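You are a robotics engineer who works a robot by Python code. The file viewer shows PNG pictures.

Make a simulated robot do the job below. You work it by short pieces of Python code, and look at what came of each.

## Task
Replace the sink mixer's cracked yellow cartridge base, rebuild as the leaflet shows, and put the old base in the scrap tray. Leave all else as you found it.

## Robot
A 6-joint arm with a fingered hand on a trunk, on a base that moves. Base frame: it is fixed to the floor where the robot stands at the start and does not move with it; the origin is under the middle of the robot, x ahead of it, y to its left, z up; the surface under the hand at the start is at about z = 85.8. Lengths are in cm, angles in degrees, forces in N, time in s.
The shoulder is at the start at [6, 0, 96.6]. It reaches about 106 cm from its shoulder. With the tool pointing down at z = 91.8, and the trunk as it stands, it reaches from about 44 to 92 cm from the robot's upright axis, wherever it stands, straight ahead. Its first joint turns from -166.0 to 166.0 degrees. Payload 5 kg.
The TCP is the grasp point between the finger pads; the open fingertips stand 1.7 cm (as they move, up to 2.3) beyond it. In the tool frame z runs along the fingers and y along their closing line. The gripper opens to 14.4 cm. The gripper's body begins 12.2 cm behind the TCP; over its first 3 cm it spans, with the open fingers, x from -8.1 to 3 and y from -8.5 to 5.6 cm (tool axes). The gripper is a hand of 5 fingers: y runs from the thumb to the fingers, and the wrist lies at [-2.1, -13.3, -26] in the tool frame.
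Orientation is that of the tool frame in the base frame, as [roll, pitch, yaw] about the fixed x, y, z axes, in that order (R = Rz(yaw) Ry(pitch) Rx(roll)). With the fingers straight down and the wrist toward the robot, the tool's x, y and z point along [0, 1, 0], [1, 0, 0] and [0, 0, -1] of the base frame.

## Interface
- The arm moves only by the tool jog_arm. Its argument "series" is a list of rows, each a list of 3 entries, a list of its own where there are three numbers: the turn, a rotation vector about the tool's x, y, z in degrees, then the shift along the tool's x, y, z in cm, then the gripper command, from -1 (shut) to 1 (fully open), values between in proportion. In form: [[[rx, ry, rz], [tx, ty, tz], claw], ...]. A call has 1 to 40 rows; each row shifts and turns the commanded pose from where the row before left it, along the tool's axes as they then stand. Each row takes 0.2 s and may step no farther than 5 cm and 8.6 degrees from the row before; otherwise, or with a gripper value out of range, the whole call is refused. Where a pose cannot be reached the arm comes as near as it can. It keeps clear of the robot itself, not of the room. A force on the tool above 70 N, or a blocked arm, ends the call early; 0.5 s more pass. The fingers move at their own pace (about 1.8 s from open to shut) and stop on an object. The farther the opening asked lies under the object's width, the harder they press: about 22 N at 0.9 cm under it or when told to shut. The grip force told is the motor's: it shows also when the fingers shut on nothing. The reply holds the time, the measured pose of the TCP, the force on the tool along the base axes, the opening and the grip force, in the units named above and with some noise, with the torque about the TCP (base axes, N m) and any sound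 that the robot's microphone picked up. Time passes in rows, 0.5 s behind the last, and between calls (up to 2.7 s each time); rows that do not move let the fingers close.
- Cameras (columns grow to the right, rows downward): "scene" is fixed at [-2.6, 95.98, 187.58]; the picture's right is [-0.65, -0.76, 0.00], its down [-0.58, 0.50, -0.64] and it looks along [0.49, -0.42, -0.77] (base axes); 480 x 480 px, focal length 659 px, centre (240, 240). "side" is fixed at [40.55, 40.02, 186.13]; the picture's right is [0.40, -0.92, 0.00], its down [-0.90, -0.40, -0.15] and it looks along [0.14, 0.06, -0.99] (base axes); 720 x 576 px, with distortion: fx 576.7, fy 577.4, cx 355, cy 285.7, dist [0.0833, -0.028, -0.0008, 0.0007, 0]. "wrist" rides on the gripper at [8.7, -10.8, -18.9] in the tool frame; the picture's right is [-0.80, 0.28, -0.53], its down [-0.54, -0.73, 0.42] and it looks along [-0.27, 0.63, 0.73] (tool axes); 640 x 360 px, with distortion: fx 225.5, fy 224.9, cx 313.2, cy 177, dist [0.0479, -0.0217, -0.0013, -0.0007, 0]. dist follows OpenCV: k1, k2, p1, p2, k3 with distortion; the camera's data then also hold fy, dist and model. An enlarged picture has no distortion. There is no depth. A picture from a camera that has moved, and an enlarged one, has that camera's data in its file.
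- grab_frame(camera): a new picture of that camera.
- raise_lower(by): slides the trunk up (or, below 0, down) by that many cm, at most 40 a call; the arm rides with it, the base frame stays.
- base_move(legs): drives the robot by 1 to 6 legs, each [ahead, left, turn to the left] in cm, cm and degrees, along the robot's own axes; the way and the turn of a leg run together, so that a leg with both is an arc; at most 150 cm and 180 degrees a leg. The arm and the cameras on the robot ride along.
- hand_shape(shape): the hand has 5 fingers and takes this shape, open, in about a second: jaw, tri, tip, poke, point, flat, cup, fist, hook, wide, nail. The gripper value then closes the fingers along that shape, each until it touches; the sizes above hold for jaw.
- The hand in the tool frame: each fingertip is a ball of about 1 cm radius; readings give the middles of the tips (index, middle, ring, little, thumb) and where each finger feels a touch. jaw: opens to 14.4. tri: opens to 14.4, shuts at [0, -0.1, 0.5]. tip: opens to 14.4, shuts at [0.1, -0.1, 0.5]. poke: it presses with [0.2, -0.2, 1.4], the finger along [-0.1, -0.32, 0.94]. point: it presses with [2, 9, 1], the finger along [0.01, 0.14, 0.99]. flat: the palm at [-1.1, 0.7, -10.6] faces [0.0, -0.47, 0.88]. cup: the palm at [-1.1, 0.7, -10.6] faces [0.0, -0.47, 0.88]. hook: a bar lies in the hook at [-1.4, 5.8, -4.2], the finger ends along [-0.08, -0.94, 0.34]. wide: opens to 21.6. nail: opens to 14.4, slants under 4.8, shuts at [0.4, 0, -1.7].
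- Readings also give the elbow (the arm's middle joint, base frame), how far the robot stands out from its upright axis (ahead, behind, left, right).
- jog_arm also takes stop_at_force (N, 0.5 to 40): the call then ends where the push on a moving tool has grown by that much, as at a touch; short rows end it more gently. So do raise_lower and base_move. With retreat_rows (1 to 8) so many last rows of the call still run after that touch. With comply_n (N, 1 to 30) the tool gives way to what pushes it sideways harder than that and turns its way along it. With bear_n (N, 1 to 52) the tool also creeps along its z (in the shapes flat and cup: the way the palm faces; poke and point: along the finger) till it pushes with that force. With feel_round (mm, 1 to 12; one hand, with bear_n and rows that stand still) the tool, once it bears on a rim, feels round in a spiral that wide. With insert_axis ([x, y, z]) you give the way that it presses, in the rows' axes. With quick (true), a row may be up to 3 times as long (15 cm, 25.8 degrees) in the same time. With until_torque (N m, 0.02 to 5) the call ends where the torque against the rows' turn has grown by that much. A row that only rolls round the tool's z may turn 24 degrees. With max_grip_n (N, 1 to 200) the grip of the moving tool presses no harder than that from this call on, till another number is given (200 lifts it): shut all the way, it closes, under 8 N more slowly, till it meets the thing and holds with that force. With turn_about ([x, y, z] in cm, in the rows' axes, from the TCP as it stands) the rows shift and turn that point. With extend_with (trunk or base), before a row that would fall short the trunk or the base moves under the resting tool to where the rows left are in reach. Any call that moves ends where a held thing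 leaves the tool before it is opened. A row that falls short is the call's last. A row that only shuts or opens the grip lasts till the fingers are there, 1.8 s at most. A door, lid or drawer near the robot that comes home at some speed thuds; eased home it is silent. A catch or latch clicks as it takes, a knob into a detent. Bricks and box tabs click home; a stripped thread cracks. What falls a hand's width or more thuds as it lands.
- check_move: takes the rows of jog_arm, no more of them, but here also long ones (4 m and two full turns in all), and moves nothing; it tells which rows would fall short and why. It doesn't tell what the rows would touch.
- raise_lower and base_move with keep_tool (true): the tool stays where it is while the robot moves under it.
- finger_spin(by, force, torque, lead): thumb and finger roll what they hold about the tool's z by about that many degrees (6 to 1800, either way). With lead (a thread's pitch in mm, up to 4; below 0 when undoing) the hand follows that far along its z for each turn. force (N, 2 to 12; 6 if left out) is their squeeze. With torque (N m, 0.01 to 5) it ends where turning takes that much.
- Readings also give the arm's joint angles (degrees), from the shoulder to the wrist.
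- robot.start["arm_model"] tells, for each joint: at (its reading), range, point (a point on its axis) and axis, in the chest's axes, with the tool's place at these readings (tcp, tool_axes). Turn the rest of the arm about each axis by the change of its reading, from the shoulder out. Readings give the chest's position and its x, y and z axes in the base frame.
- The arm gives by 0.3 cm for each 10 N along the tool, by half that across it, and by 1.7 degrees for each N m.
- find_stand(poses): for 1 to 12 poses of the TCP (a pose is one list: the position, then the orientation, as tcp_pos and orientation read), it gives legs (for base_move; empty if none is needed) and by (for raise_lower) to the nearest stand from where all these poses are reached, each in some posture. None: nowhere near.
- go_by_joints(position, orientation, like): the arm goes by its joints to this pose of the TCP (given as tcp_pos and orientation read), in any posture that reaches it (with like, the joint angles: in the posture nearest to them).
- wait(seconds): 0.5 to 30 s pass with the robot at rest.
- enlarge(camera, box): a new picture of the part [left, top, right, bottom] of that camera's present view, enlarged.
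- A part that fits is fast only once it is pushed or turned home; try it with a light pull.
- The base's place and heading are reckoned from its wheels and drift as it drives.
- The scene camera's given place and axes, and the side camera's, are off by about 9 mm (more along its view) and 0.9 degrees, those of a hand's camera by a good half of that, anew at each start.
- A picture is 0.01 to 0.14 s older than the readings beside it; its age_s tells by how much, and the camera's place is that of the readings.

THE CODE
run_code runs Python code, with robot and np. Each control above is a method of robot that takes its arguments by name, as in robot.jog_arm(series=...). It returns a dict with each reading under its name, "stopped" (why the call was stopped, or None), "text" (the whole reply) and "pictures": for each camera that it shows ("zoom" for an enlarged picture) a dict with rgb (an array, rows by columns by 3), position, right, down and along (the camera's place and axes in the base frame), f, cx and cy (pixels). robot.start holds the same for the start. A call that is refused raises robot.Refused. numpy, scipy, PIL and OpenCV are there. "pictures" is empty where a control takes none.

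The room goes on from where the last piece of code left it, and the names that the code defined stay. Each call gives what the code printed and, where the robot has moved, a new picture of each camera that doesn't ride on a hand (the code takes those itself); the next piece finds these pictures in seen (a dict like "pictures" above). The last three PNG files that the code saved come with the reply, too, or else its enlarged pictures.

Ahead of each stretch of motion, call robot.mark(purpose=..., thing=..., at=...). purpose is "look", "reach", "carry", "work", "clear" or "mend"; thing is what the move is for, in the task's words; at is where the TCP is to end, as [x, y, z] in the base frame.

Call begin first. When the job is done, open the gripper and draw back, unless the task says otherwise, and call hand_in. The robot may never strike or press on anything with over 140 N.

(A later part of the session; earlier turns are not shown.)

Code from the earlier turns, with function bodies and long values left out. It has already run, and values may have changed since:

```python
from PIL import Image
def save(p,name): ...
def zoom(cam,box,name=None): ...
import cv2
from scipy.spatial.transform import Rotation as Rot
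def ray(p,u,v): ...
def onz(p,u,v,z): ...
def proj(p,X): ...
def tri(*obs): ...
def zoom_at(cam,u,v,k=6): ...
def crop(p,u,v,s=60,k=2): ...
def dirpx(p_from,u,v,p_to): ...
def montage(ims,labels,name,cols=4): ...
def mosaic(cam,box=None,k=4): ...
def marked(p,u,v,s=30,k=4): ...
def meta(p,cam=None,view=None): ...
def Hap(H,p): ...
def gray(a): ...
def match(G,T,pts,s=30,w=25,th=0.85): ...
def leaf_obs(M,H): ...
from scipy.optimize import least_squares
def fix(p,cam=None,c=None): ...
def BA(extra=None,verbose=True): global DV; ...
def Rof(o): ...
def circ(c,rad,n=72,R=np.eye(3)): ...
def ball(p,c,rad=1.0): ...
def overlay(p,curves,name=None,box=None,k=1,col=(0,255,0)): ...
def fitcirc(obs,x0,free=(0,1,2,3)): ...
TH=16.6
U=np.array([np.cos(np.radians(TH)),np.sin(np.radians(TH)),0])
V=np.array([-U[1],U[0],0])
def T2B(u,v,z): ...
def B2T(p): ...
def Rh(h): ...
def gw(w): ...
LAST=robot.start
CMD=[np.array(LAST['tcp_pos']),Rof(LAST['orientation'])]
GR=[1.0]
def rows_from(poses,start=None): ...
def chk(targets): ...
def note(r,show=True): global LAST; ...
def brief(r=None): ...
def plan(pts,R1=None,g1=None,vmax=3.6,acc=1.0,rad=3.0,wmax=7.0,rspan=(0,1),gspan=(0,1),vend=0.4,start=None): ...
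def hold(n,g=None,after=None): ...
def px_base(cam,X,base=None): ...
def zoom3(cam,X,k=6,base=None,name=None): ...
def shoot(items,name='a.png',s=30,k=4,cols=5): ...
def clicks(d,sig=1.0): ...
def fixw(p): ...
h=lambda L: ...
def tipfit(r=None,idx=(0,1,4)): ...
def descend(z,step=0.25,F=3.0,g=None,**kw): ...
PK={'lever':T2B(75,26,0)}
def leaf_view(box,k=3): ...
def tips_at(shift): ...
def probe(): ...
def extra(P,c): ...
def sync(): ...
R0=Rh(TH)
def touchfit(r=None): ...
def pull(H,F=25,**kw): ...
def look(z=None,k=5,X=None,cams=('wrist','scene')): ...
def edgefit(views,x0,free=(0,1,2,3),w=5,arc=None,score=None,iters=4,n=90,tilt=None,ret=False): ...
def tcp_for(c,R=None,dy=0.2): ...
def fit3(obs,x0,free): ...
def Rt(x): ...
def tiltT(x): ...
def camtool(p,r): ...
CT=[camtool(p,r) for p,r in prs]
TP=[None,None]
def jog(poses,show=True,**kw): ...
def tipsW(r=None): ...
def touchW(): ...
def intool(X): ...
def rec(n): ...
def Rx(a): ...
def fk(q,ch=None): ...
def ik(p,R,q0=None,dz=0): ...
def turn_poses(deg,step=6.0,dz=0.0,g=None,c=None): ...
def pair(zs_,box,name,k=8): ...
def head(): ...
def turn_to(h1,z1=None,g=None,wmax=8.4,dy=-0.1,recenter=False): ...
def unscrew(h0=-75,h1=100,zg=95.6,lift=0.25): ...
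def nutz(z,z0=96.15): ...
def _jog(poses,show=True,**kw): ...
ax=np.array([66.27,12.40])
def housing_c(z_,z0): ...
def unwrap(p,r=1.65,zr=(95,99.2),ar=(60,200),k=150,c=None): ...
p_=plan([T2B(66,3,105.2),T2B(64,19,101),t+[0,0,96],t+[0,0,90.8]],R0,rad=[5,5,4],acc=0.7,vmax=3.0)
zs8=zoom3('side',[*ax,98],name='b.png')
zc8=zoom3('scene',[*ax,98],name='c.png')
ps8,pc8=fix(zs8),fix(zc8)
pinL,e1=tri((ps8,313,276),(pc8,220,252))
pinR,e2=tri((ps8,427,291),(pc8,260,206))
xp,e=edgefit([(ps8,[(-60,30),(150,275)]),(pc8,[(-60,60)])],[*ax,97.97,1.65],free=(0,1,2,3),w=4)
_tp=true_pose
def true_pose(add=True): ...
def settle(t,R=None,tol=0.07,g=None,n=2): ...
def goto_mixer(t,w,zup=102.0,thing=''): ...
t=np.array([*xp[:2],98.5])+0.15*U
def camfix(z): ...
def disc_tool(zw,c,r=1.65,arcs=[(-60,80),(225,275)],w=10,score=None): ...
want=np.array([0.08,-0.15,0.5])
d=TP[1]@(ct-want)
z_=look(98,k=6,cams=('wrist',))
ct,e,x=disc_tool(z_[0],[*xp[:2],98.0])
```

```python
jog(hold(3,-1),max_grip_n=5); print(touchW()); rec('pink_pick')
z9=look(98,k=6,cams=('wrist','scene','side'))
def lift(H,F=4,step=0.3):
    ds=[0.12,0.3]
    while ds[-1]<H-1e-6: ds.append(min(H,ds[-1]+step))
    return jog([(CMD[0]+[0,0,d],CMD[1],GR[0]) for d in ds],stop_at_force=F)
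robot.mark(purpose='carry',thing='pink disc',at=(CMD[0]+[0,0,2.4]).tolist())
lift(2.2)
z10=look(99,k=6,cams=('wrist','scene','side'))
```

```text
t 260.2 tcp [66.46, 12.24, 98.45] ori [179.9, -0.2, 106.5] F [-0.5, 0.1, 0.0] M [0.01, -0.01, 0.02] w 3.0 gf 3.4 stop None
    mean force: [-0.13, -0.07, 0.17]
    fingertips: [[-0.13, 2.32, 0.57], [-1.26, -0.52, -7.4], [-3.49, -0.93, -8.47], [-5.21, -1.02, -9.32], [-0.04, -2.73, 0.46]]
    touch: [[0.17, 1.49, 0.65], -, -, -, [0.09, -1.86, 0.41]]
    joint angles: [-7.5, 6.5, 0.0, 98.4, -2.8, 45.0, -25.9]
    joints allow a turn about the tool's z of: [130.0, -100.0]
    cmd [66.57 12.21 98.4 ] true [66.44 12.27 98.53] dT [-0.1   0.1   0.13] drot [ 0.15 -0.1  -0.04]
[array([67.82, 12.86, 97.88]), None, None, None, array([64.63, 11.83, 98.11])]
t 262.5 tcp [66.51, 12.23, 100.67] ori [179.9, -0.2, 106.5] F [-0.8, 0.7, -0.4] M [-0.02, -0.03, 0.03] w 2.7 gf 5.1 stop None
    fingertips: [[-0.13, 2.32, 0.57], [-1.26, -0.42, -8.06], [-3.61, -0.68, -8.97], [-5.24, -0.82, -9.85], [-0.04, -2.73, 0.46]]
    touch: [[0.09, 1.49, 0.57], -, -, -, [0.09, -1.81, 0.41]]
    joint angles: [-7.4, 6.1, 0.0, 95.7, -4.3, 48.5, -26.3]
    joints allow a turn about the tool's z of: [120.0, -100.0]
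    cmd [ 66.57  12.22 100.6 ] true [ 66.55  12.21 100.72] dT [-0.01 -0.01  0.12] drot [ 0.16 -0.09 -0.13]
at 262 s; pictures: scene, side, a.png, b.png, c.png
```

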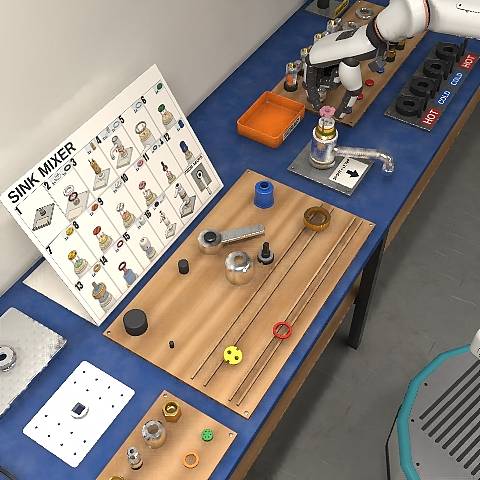

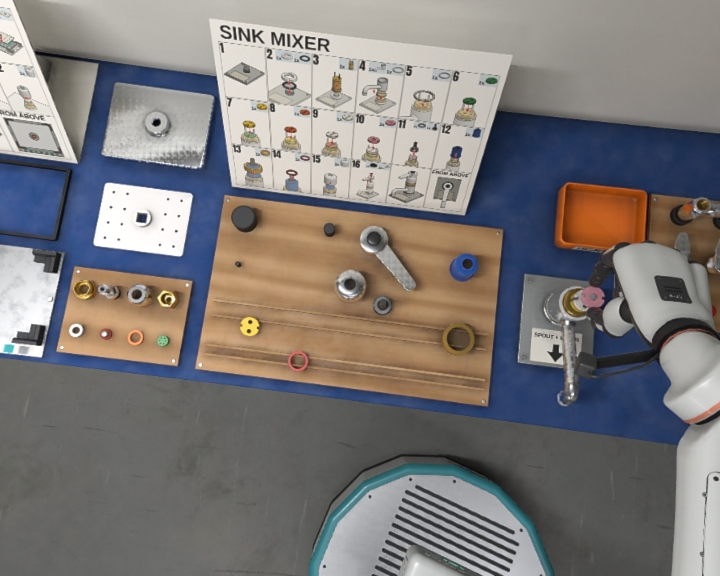

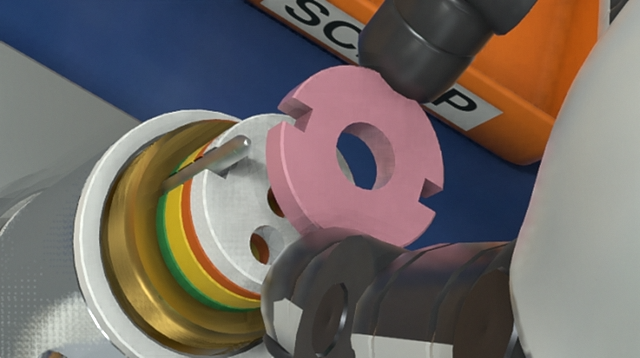

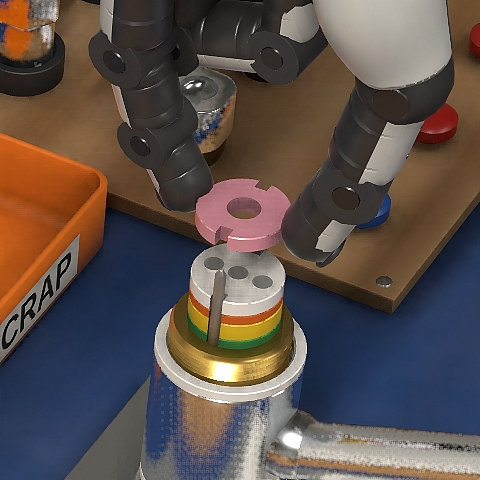

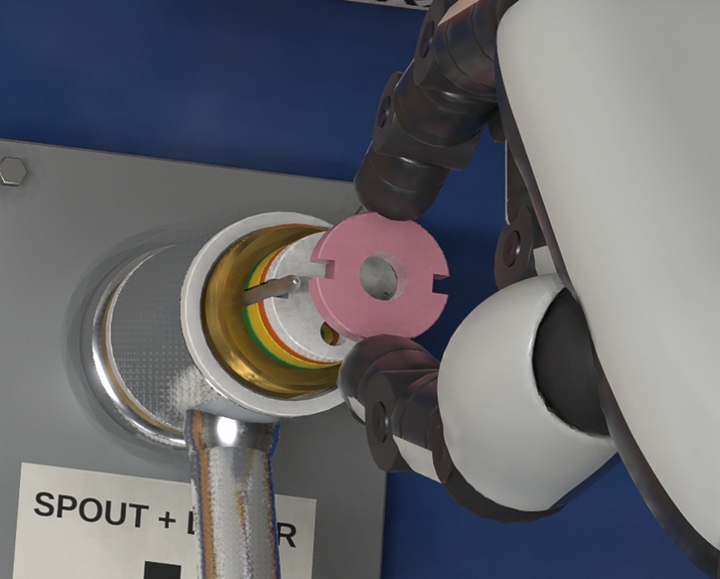

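```python
def to_rails(name,v,ct,thing):
    PK[name]=T2B(52.5,v,0); t=PK[name]-R0@np.array([ct[0],ct[1],0])
    robot.mark(purpose='carry',thing=thing,at=[t[0],t[1],87.55])
    jog(plan([T2B(64,1,CMD[0][2]+0.8),T2B(54,v-5,97),t+[0,0,93],t+[0,0,88.1]],R0,rad=[5,5,3],acc=0.7,vmax=3.0,vend=0.3),show=False)
    descend(87.4,step=0.12,F=2.0); rec(name+'_place')
    robot.mark(purpose='clear',thing=thing,at=(CMD[0]+[0,0,5]).tolist())
    jog([(CMD[0],CMD[1],gw(w)) for w in (3.4,4.0,4.6)],show=False)
to_rails('pink',28.5,[0.14,-0.15],'pink disc')
z_=look(X=TP[0]-[0,0,.6],k=6,cams=('wrist',))
zs9=zoom3('side',[*ax,98],name='b.png'); zc9=zoom3('scene',[*ax,98],name='c.png')
```

```text
command moved by [-0.01  0.    0.12] 0.01
t 269.0 tcp [42.27, 42.13, 87.58] ori [179.9, -0.1, 106.5] F [-1.2, 0.3, -1.0] M [0.01, -0.01, -0.01] w 2.73 gf 5.2 stop stopped in row 6: the force on the tool changed by as much as was asked; the commanded pose now lies on the row's line, as far along as the tool got
    fingertips: [[0.12, 2.3, 0.61], [-1.26, -0.42, -8.06], [-3.61, -0.68, -8.97], [-5.24, -0.82, -9.85], [0.1, -2.63, 0.43]]
    touch: [[0.2, 1.59, 0.57], -, -, -, [0.19, -1.7, 0.5]]
    joint angles: [-56.3, 3.9, 0.0, 117.4, -51.9, 41.5, 58.2]
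    joints allow a turn about the tool's z of: [190.0, -20.0]
    stopped in row 6: the force on the tool changed by as much as was asked; the commanded pose now lies on the row's line, as far along as the tool got
    cmd [42.34 42.22 87.52] true [42.36 42.12 87.61] dT [-0.01 -0.1   0.1 ] drot [ 0.08 -0.11 -0.08]
at 271 s; pictures: scene, side, a.png, b.png, c.png
```

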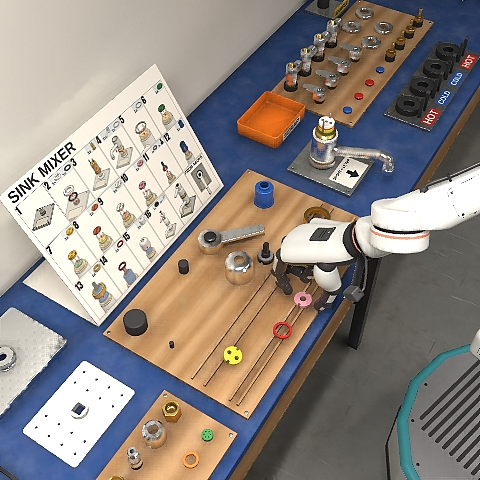

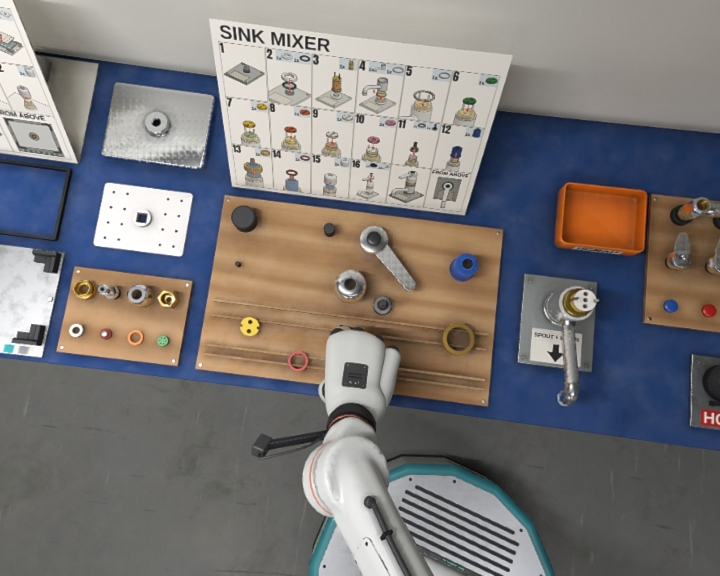

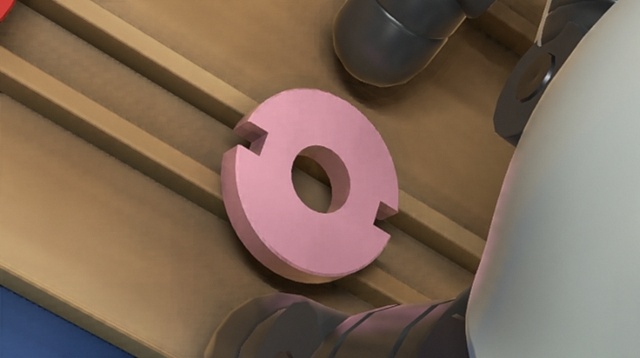

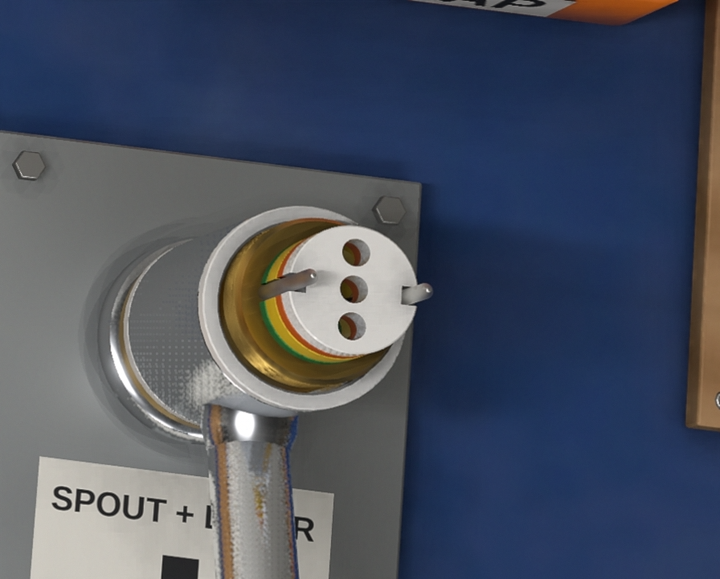

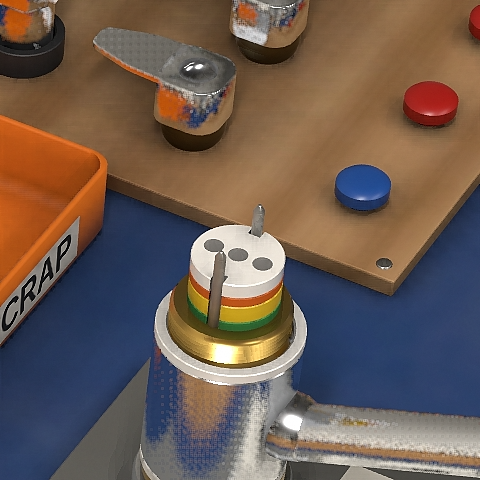

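```python
def top_disc(zs_,zc_,z0):
    x,e=edgefit([(fix(zs_),[(-60,30),(235,275)]),(fix(zc_),[(-60,50),(235,275)])],[*ax,z0-0.03,1.65],free=(0,1,2),w=4); print('disc',x[:4],e); return np.array([x[0],x[1],x[2]+0.03])
def align(c,want,w=4.2,tol=(0.1,0.2,0.07),**kw):
    for i in range(3):
        z=look(X=c,k=6,cams=('wrist',)); ct,e,x=disc_tool(z[0],c,**kw); print('   in tool',ct,e,'by pose',intool(c))
        overlay(camfix(z[0]),[circ(x[:3],x[3])],'a.png',k=1)
        if (np.abs(ct-want)<=tol).all() or i==2: return ct
        jog([(CMD[0]+TP[1]@(ct-want),CMD[1],gw(w))]*2,show=False)
cw=top_disc(zs9,zc9,97.46)
want=np.array([0.04,-0.15,0.52])
t=np.r_[cw[:2],97.46]-R0@want
goto_mixer(t+T2B(0.03,-0.12,-0.08),4.6,thing='white disc')
ct=align(np.r_[cw[:2],97.46],want)
```

```text
disc [66.28 12.41 97.4   1.65] 0.22
t 275.4 tcp [66.71, 12.2, 97.93] ori [-180.0, -0.2, 106.5] F [-1.0, 0.6, 0.3] M [0.03, 0.03, -0.01] w 4.32 gf 0.0 stop None
    fingertips: [[-0.01, 3.32, 0.58], [-1.21, -0.67, -6.76], [-3.45, -1.03, -7.97], [-5.09, -1.2, -8.82], [-0.09, -3.45, 0.46]]
    joint angles: [-7.3, 7.0, 0.0, 98.7, -2.2, 44.1, -26.1]
    joints allow a turn about the tool's z of: [130.0, -100.0]
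    cmd [66.5  12.31 97.89] true [66.69 12.17 97.86] dT [ 0.14 -0.19 -0.03] drot [ 0.19 -0.04 -0.05]
   in tool [ 0.31 -0.33  0.39] 0.29 by pose [ 0.35 -0.33  0.4 ]
   in tool [ 0.   -0.13  0.53] 0.26 by pose [ 0.03 -0.06  0.5 ]
at 276 s; pictures: scene, side, a.png
```

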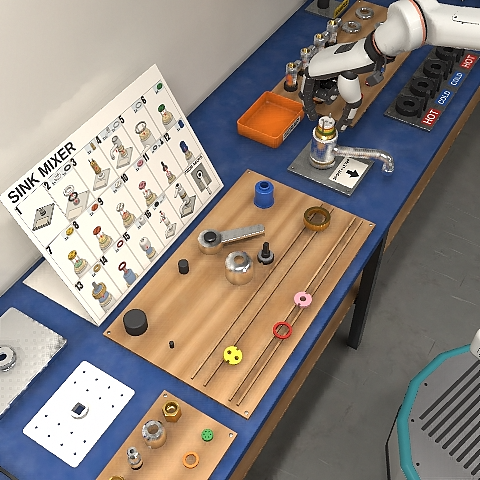

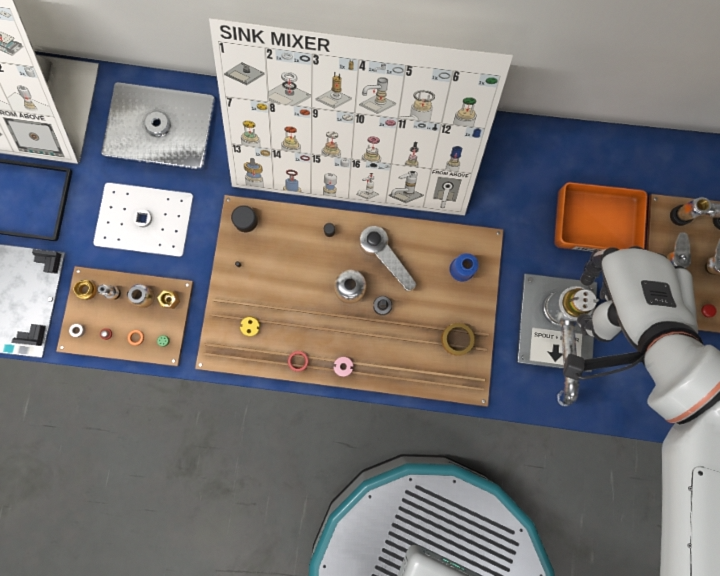

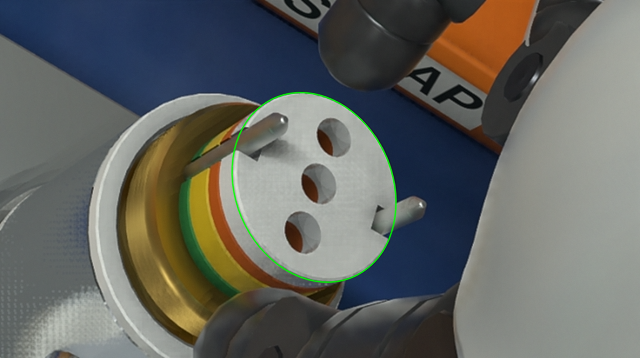

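```python
jog(hold(3,-1),max_grip_n=5); print(touchW()); rec('white_pick')
robot.mark(purpose='carry',thing='white disc',at=(CMD[0]+[0,0,2.7]).tolist())
lift(2.7)
z11=look(99,k=6,cams=('wrist','scene','side'))
```

```text
t 278.3 tcp [66.41, 12.42, 97.95] ori [179.9, -0.2, 106.5] F [0.9, 0.7, -0.7] M [-0.01, -0.01, -0.02] w 2.58 gf 4.9 stop None
    mean force: [0.45, -0.13, 0.02]
    fingertips: [[-0.04, 2.42, 0.66], [-1.16, -0.39, -8.07], [-3.63, -0.85, -9.05], [-5.19, -0.93, -9.8], [-0.08, -2.64, 0.43]]
    touch: [[0.16, 1.63, 0.55], -, -, -, [0.0, -1.75, 0.44]]
    joint angles: [-7.7, 6.3, 0.0, 99.3, -2.6, 44.0, -25.5]
    joints allow a turn about the tool's z of: [130.0, -100.0]
    cmd [66.25 12.52 98.04] true [66.31 12.4  97.99] dT [ 0.03 -0.13 -0.06] drot [ 0.14 -0.09 -0.08]
[array([67.83, 13.02, 97.44]), None, None, None, array([64.64, 11.91, 97.54])]
t 280.8 tcp [66.35, 12.55, 100.83] ori [179.9, -0.2, 106.5] F [0.3, -0.4, 0.2] M [0.01, -0.01, -0.03] w 2.58 gf 5.0 stop None
    fingertips: [[-0.04, 2.42, 0.66], [-1.16, -0.39, -8.07], [-3.63, -0.85, -9.05], [-5.19, -0.93, -9.8], [-0.08, -2.64, 0.43]]
    touch: [[0.14, 1.58, 0.57], -, -, -, [0.16, -1.66, 0.45]]
    joint angles: [-7.9, 5.8, 0.0, 96.0, -4.7, 48.5, -25.5]
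    joints allow a turn about the tool's z of: [120.0, -100.0]
    cmd [ 66.25  12.52 100.75] true [ 66.35  12.55 100.76] dT [ 0.1  -0.    0.01] drot [ 0.14 -0.11 -0.08]
at 281 s; pictures: scene, side, a.png, b.png, c.png
```

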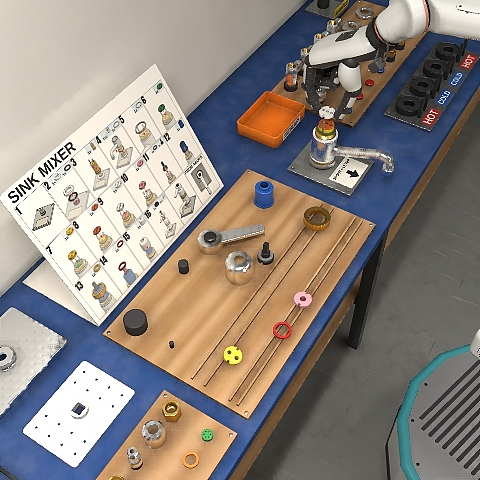

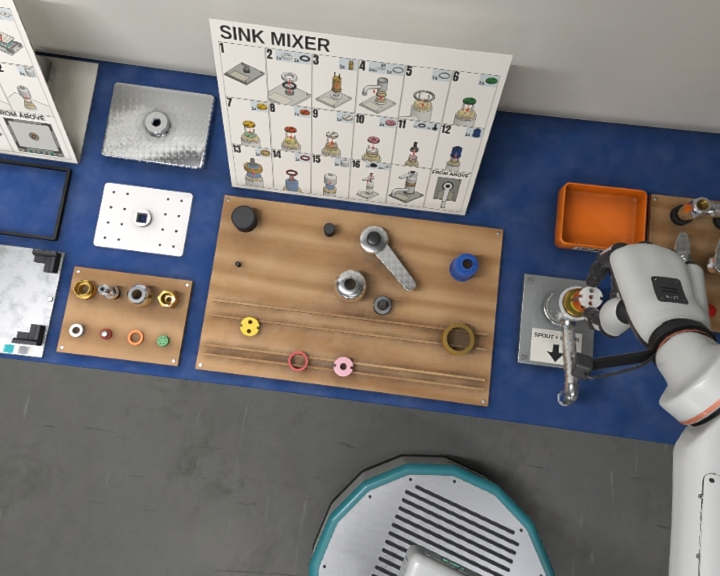

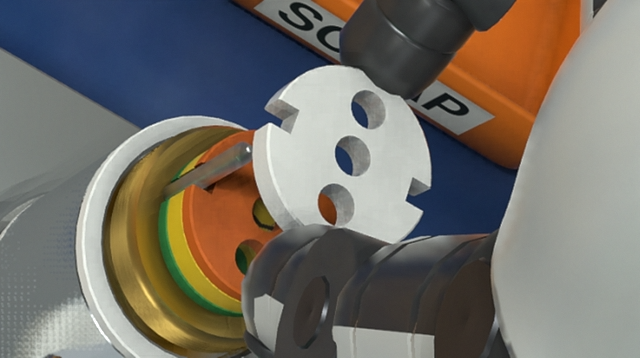

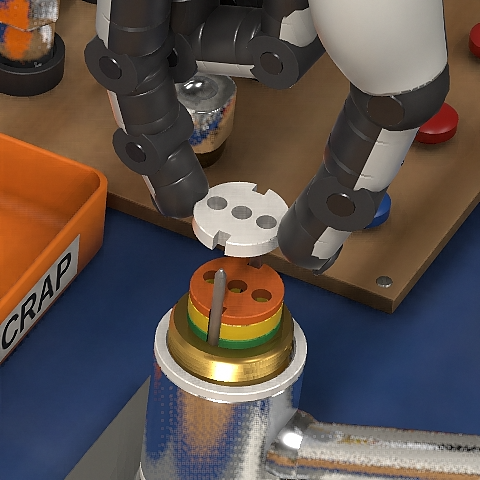

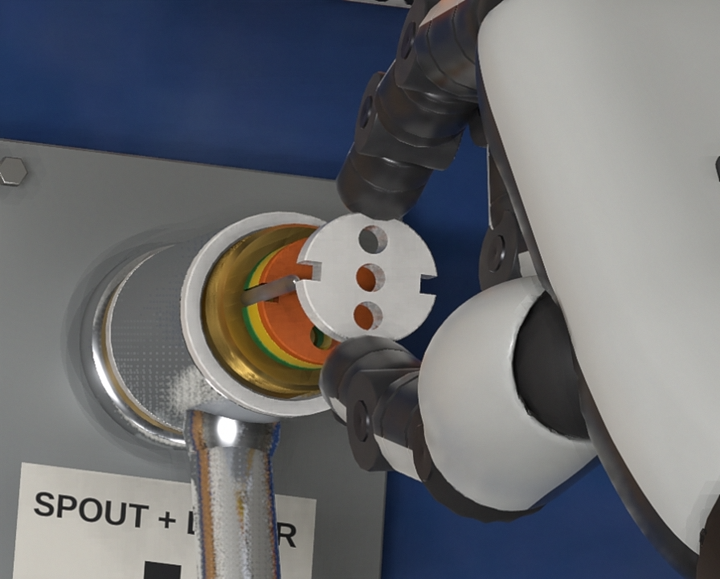

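```python
to_rails('white',22.0,[0.08,-0.1],'white disc')
zs10=zoom3('side',[*ax,98]); zc10=zoom3('scene',[*ax,98],name='c.png')
co=top_disc(zs10,zc10,96.86); co[2]=96.86
want=np.array([0.04,-0.15,0.58])
t=co-R0@want
goto_mixer(t+[0,0,1.0],4.8,thing='orange disc')
ct=align(co,want,w=4.3)
zoom3('side',PK['white']+[0,0,87],name='b.png');
```

```text
command moved by [-0.01 -0.03  0.16] 0.01
t 287.0 tcp [44.11, 36.07, 87.56] ori [179.9, -0.1, 106.5] F [-0.8, -0.1, 0.1] M [0.01, 0.0, -0.02] w 2.62 gf 4.9 stop stopped in row 6: the force on the tool changed by as much as was asked; the commanded pose now lies on the row's line, as far along as the tool got
    fingertips: [[0.14, 2.33, 0.56], [-1.16, -0.39, -8.07], [-3.63, -0.85, -9.05], [-5.19, -0.93, -9.8], [0.0, -2.56, 0.47]]
    touch: [[0.17, 1.67, 0.7], -, -, -, [0.17, -1.61, 0.51]]
    joint angles: [-49.3, -1.9, 0.0, 123.8, -48.0, 36.4, 52.1]
    joints allow a turn about the tool's z of: [190.0, -10.0]
    stopped in row 6: the force on the tool changed by as much as was asked; the commanded pose now lies on the row's line, as far along as the tool got
    cmd [44.15 36.   87.56] true [44.12 36.03 87.61] dT [-0.03  0.03  0.05] drot [ 0.07 -0.12 -0.07]
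disc [66.22 12.42 96.83  1.65] 0.18
t 293.6 tcp [66.39, 12.51, 98.34] ori [179.9, -0.2, 106.5] F [0.1, -0.1, -0.2] M [0.01, 0.04, -0.02] w 4.36 gf 0.1 stop None
    fingertips: [[0.06, 3.27, 0.58], [-1.24, -0.46, -6.71], [-3.6, -1.01, -7.98], [-5.11, -1.22, -8.78], [0.01, -3.51, 0.49]]
    joint angles: [-7.7, 6.5, 0.0, 98.5, -2.9, 44.8, -25.5]
    joints allow a turn about the tool's z of: [130.0, -100.0]
    cmd [66.38 12.43 98.45] true [66.42 12.51 98.37] dT [ 0.07  0.06 -0.08] drot [ 0.13 -0.11 -0.07]
   in tool [-0.01 -0.22  1.52] 0.4 by pose [-0.02 -0.22  1.51]
   in tool [ 0.03 -0.21  0.67] 0.3 by pose [-0.01 -0.15  0.62]
   in tool [ 0.09 -0.13  0.57] 0.35 by pose [ 0.08 -0.11  0.55]
at 295 s; pictures: scene, side, c.png, a.png, b.png
```

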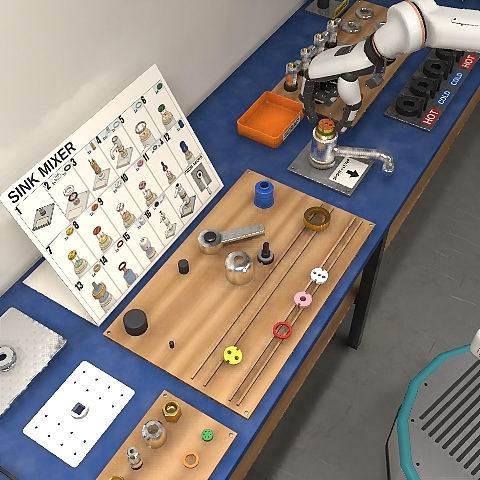

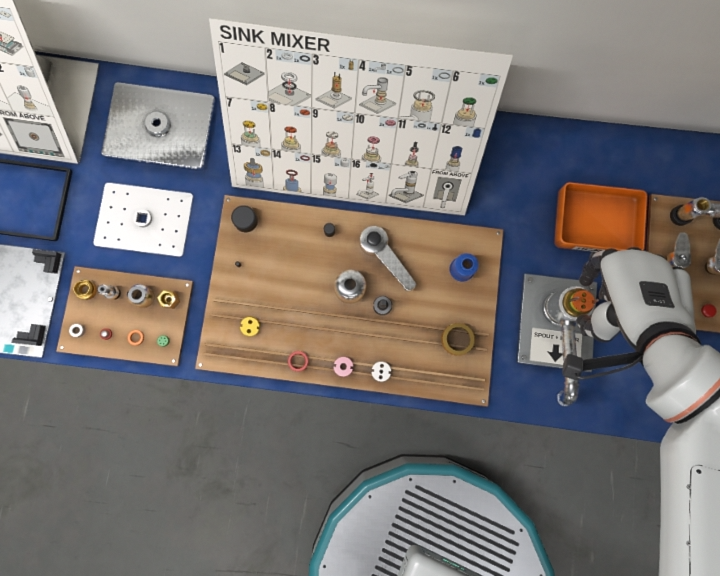

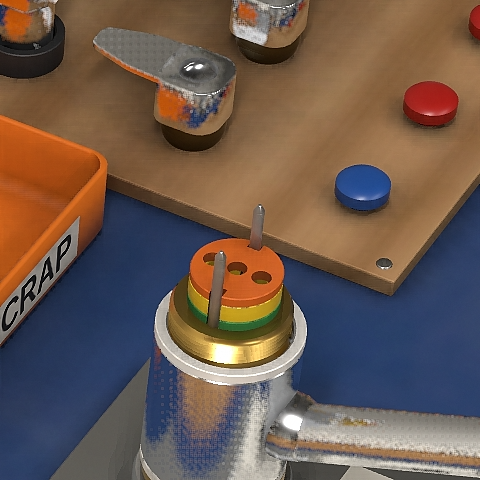

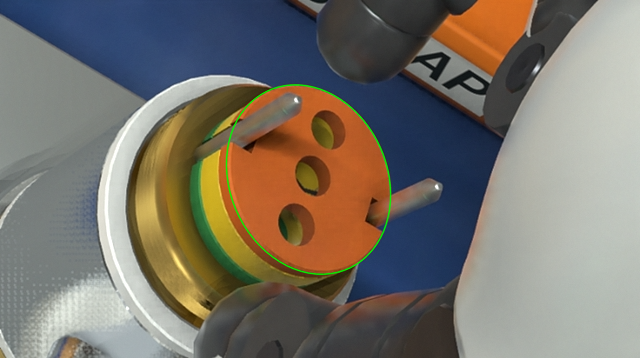

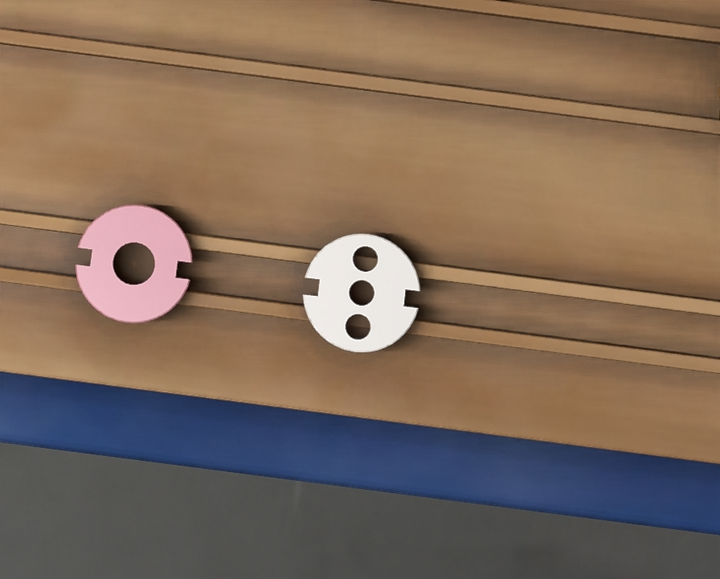

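```python
jog(hold(3,-1),max_grip_n=4); print(touchW()); rec('orange_pick')
robot.mark(purpose='carry',thing='orange disc',at=(CMD[0]+[0,0,3.1]).tolist())
lift(3.1)
z12=look(98.5,k=6,cams=('wrist','scene','side'))
```

```text
t 296.3 tcp [66.36, 12.28, 97.46] ori [179.9, -0.1, 106.5] F [1.6, -0.3, -1.1] M [-0.04, -0.01, -0.03] w 2.86 gf 4.2 stop None
    mean force: [0.68, -0.22, -0.09]
    fingertips: [[0.16, 2.3, 0.63], [-1.19, -0.49, -7.63], [-3.51, -1.09, -8.6], [-5.18, -0.87, -9.55], [0.01, -2.76, 0.4]]
    touch: [[0.2, 1.49, 0.63], -, -, -, [0.12, -1.72, 0.51]]
    joint angles: [-7.6, 6.7, 0.0, 99.7, -2.2, 43.2, -25.5]
    joints allow a turn about the tool's z of: [130.0, -100.0]
    cmd [66.27 12.33 97.44] true [66.35 12.42 97.43] dT [ 0.1   0.06 -0.01] drot [ 0.15 -0.11 -0.06]
[array([67.72, 13.03, 96.8 ]), None, None, None, array([64.66, 12.04, 96.91])]
t 299.0 tcp [66.07, 12.27, 100.59] ori [179.9, -0.1, 106.5] F [0.1, 0.3, -0.1] M [0.01, -0.01, 0.01] w 2.86 gf 3.7 stop None
    fingertips: [[0.16, 2.3, 0.63], [-1.16, -0.56, -7.78], [-3.55, -0.8, -8.89], [-5.18, -1.0, -9.62], [0.01, -2.76, 0.4]]
    touch: [[0.17, 1.5, 0.56], -, -, -, [0.05, -1.68, 0.57]]
    joint angles: [-7.6, 5.6, 0.0, 96.5, -4.3, 48.2, -26.0]
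    joints allow a turn about the tool's z of: [120.0, -100.0]
    cmd [ 66.27  12.33 100.55] true [ 66.18  12.25 100.6 ] dT [-0.11 -0.05  0.06] drot [ 0.08 -0.08 -0.08]
at 299 s; pictures: scene, side, a.png, b.png, c.png
```

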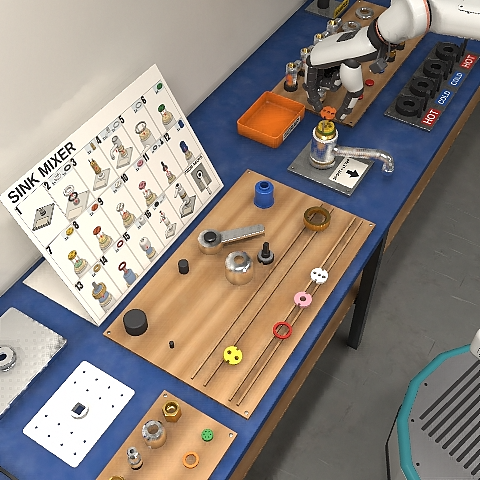

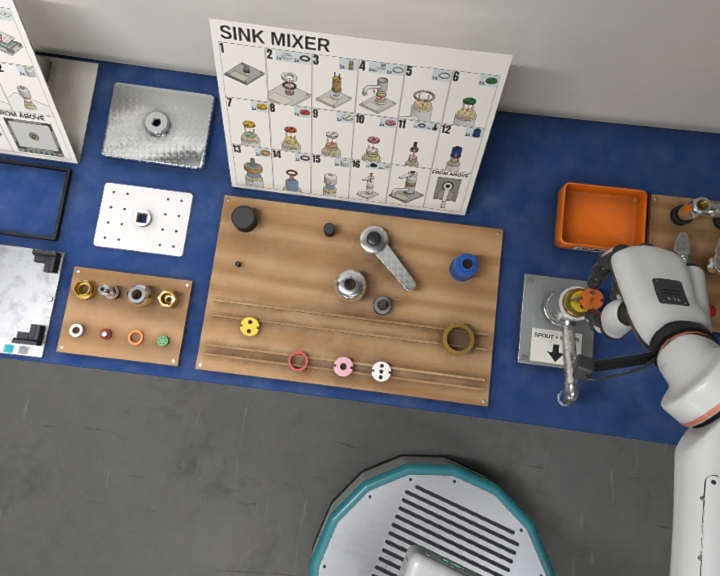

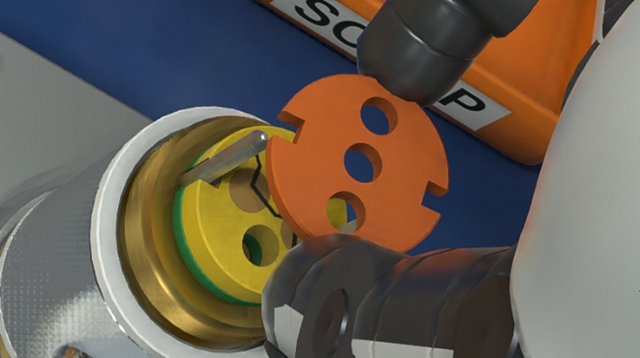

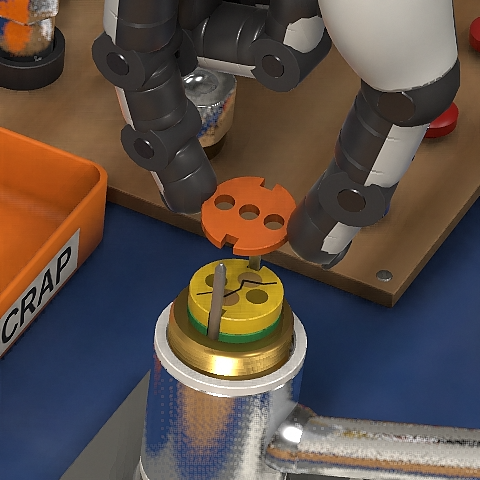

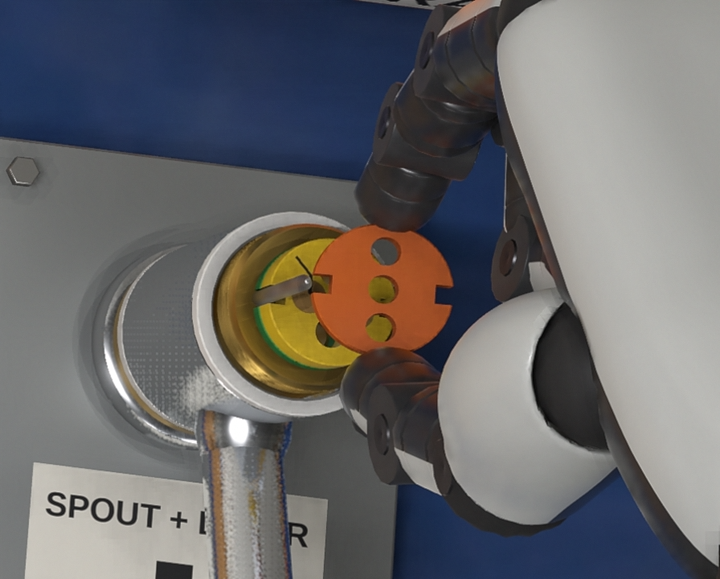

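```python
HOLES={'orange':[(0,0,.34),(0,.95,.34),(0,-.95,.34)],'white':[(0,0,.34),(0,.95,.34),(0,-.95,.34)],'pink':[(0,0,.59)],'yellow':[(0,.8,.39),(0,-.8,.39)],'green':[(0,.8,.39),(0,-.8,.39)],'red':[(0,0,1.27)]}
def disc_model(kind,R=1.63,nw=0.25,nr=1.2):
    P=[];N=[];K=[]   # point, direction leaving the top face, kind
    for a in np.radians(np.arange(2,360,4)):
        if kind!='red' and abs(np.sin(a))*R<nw+0.05: continue
        P.append([R*np.cos(a),R*np.sin(a)]);N.append([np.cos(a),np.sin(a)]);K.append(0)
    for x,y,r in HOLES[kind]:
        for a in np.linspace(0,2*np.pi,int(70*r),endpoint=False):
            P.append([x+r*np.cos(a),y+r*np.sin(a)]);N.append([-np.cos(a),-np.sin(a)]);K.append(1)
    if kind!='red':
        for s in(1,-1):
            for q in np.linspace(nr+.07,1.53,6):
                for t in(1,-1): P.append([s*q,t*nw]);N.append([0,-t]);K.append(2)
            for q in np.linspace(-nw+.07,nw-.07,6): P.append([s*nr,q]);N.append([s,0]);K.append(2)
    z=np.zeros((len(P),1)); return np.c_[P,z],np.c_[N,z],np.array(K)
def Rdisc(x): return Rot.from_rotvec(np.radians(x[3]*U+x[4]*V)).as_matrix()@Rot.from_euler('z',TH+90+x[5],degrees=True).as_matrix()
def fitdisc(views,kind,x0,free=range(6),ws=(9,6,4,2.5,2),shift=(),name=None,held=False,**mk):
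    """x: top centre, tilt about U, tilt about V, yaw from the table's V; views listed in shift may slide in the picture"""
    P,N,K=disc_model(kind,**mk); x=np.r_[np.array(x0,float),np.zeros(6-len(x0))]; free=list(free); sh=np.zeros((len(views),2))
    ims=[cv2.GaussianBlur(p['rgb'].astype(np.float32),(0,0),0.7) for p in views]
    W_=lambda x,Q:x[:3]+Q@Rdisc(x).T
    inner=np.array([[a*c,b,0] for a in(1,-1) for c,b in ((.8,.5),(.8,-.5),(.9,0),(.7,1.0),(.7,-1.0),(1.1,.6),(1.1,-.6))]) if kind!='red' else circ([0,0,0],1.45,16)
    def samp(im,g): return cv2.remap(im,g[...,0].astype(np.float32),g[...,1].astype(np.float32),cv2.INTER_LINEAR)
    for w in ws:
        E=[]
        for j,(p,im) in enumerate(zip(views,ims)):
            X=W_(x,P); n3=N@Rdisc(x).T; sc_=p['f']/np.linalg.norm(x[:3]-p['position'])/40
            uv=proj(p,X)+sh[j]; t=proj(p,X+0.01*np.cross(Rdisc(x)[:,2],n3))+sh[j]-uv; t/=np.linalg.norm(t,axis=1)[:,None]; nn=np.c_[t[:,1],-t[:,0]]
            nn*=np.sign(((proj(p,X+0.01*n3)+sh[j]-uv)*nn).sum(1))[:,None]
            top=np.median(samp(im,(proj(p,W_(x,inner))+sh[j])[None])[0],0)
            ww=max(2,w*sc_); s=np.arange(-ww,ww+.01,.25); g=uv[:,None]+s[None,:,None]*nn[:,None]
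            D=np.minimum(np.linalg.norm(samp(im,g)-top,axis=2),70); sc=np.gradient(D,axis=1)*np.exp(-np.roll(D,6,1)/60)
            k=sc.argmax(1); m=sc.max(1); ok=(k>0)&(k<len(s)-1)&(m>0.8)
            D2=np.linalg.norm(samp(im,g)-top,axis=2); G2=np.gradient(D2,axis=1)
            for i in np.where(ok)[0]:
                lo,hi=max(k[i]-2,0),min(k[i]+6,len(s)); k[i]=lo+G2[i,lo:hi].argmax()
            if held: ok&=~((K==0)&(np.abs(P[:,0])<0.75))
            E.append((p,P[ok],g[np.arange(len(P)),k][ok],nn[ok],j))
        def res(y):
            xx=x.copy(); xx[free]=y[:len(free)]; ss=sh.copy()
            if shift: ss[list(shift)]=y[len(free):].reshape(-1,2)
            return np.concatenate([((np.atleast_2d(proj(p,W_(xx,Q)))+ss[j]-e)*nn).sum(1) for p,Q,e,nn,j in E if len(Q)]+[ss.ravel()*0.05])
        s_=least_squares(res,np.r_[x[free],sh[list(shift)].ravel()],loss='cauchy',f_scale=0.7); x[free]=s_.x[:len(free)]
        if shift: sh[list(shift)]=s_.x[len(free):].reshape(-1,2)
    if name:
        tiles=[]
        for j,p in enumerate(views):
            c=proj(p,x[:3])+sh[j]; hw=int(2.4*p['f']/np.linalg.norm(x[:3]-p['position'])); k=220/hw
            M=np.array([[k,0,220-k*c[0]],[0,k,220-k*c[1]]]); im=cv2.warpAffine(p['rgb'],M,(440,440),flags=cv2.INTER_CUBIC)
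            for q in (proj(p,W_(x,P))+sh[j]-c)*k+220: cv2.circle(im,tuple(int(a*16) for a in q),18,(0,255,0) if kind!='green' else (255,0,0),-1,cv2.LINE_AA,4)
            tiles.append(Image.fromarray(im))
        montage(tiles,['']*len(tiles),name,cols=len(tiles))
    return x,round(float(np.median(np.abs(s_.fun))),2),sh[list(shift)]
def views3(z): return [camfix(z[0]),fix(z[1]),fix(z[2])]
c=TP[0]+TP[1]@[0.09,-0.13,0.57]
xo,e,sh=fitdisc(views3(z12),'orange',c,shift=(0,),name='a.png',held=True,ws=(12,9,6,4,2.5,2)); print(xo,e,sh,intool(xo[:3]))
xw_,e,sh=fitdisc([fix(zs9),fix(zc9)],'white',[*ax,97.46],name='b.png'); print(xw_,e)
```

```text
[ 66.02  12.46 100.04 -11.21  -1.97   0.11] 0.5 [[4.38 3.86]] [ 0.25 -0.1   0.56]
[66.3  12.39 97.41 -0.28  0.62  0.22] 0.45
at 299 s; pictures: a.png, b.png
```

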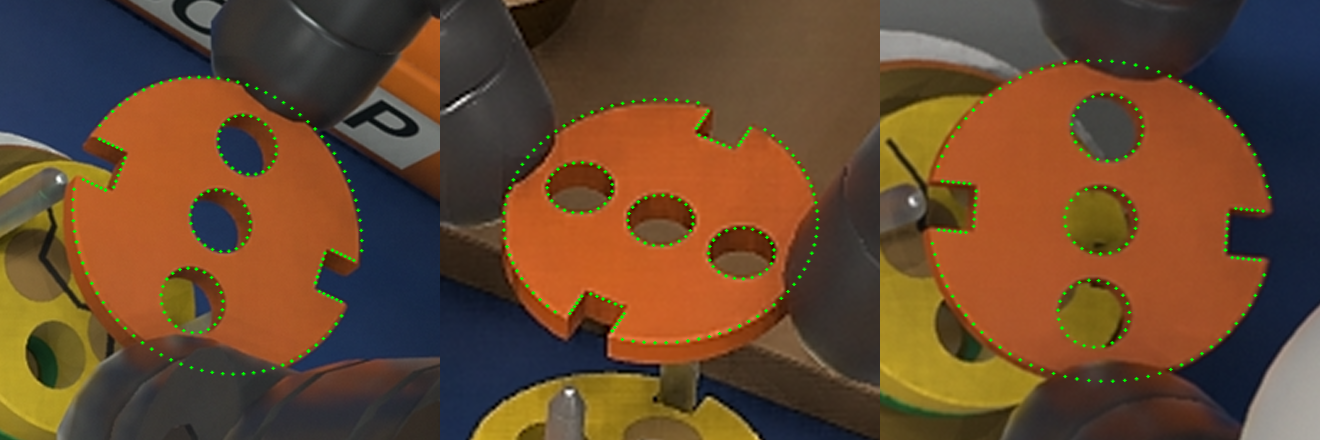

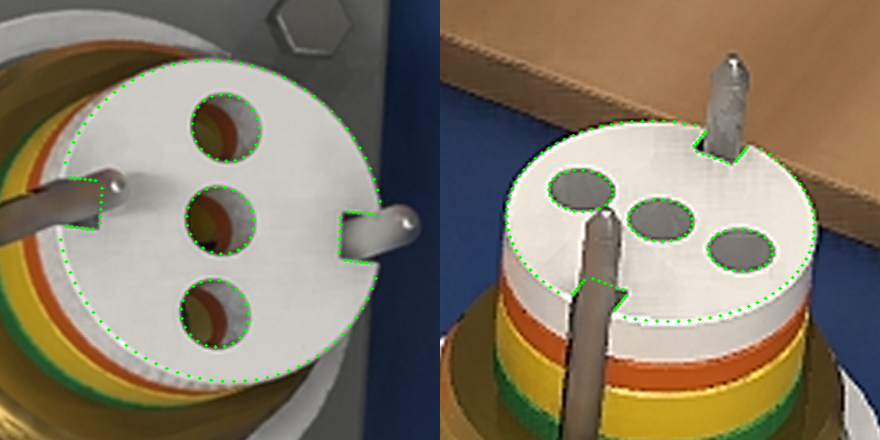

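```python
def fixed2(X): return [fix(zoom3('scene',X)),fix(zoom3('side',X))]
xw2,e,_=fitdisc(fixed2(PK['white']+[0,0,87]),'white',PK['white']+[0,0,86.98],ws=(12,9,6,4,2.5,2)); print(xw2,e,B2T(xw2[:3]))
t=np.r_[xw2[:2],0]-R0@np.array([0.22,-0.12,0])
robot.mark(purpose='carry',thing='orange disc',at=[t[0],t[1],88.0])
jog(plan([T2B(64,1,CMD[0][2]+0.8),T2B(54,17,97),t+[0,0,93],t+[0,0,88.8]],R0,rad=[5,5,3],acc=0.7,vmax=3.0,vend=0.3))
e=t+[0,0,xw2[2]+0.43+0.56]-TP[0]; print(e)
jog([(CMD[0]+e*[min(1,2*a),min(1,2*a),a],R0,-1) for a in np.linspace(0,1,7)[1:]],stop_at_force=2)
z_=look(X=TP[0]-[0,0,.6],k=6,cams=('wrist','scene'))
print(fitdisc([camfix(z_[0]),fix(z_[1])],'orange',TP[0]+TP[1]@[0.22,-0.12,0.56],name='c.png',held=True,ws=(12,9,6,4,2.5,2)))
```

```text
[44.01 36.06 87.1  -1.13 -0.11  0.57] 0.46 [52.48 21.99 87.1 ]
t 303.5 tcp [44.08, 35.94, 88.91] ori [179.9, 0.0, 106.5] F [0.3, -0.3, -0.1] M [0.0, -0.02, 0.02] w 2.86 gf 3.7 stop None
    fingertips: [[0.16, 2.3, 0.63], [-1.16, -0.56, -7.78], [-3.55, -0.8, -8.89], [-5.18, -1.0, -9.62], [0.01, -2.76, 0.4]]
    touch: [[0.21, 1.48, 0.64], -, -, -, [0.1, -1.7, 0.69]]
    joint angles: [-49.1, -3.1, 0.0, 123.0, -46.4, 38.2, 49.2]
    joints allow a turn about the tool's z of: [200.0, -10.0]
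    cmd [44.19 35.89 88.8 ] true [44.06 35.9  88.9 ] dT [-0.13  0.05  0.1 ] drot [ 0.02 -0.1  -0.1 ]
[ 0.13 -0.02 -0.81]
t 305.0 tcp [44.31, 35.87, 88.12] ori [180.0, -0.1, 106.5] F [-0.7, -0.1, 1.4] M [0.02, 0.0, -0.01] w 2.78 gf 4.3 stop None
    fingertips: [[-0.02, 2.31, 0.61], [-1.16, -0.56, -7.78], [-3.55, -0.8, -8.89], [-5.18, -1.0, -9.62], [0.05, -2.63, 0.42]]
    touch: [[0.09, 1.41, 0.62], -, -, -, [0.2, -1.71, 0.5]]
    joint angles: [-48.9, -2.2, 0.0, 123.5, -47.2, 36.7, 50.8]
    joints allow a turn about the tool's z of: [200.0, -10.0]
    cmd [44.32 35.87 87.99] true [44.29 35.85 88.13] dT [-0.04 -0.01  0.14] drot [ 0.06 -0.08 -0.12]
(array([44.18, 35.95, 87.54, -0.74, -1.11, -1.49]), 0.78, array([], shape=(0, 2), dtype=float64))
at 305 s; pictures: scene, side, a.png, b.png, c.png
```

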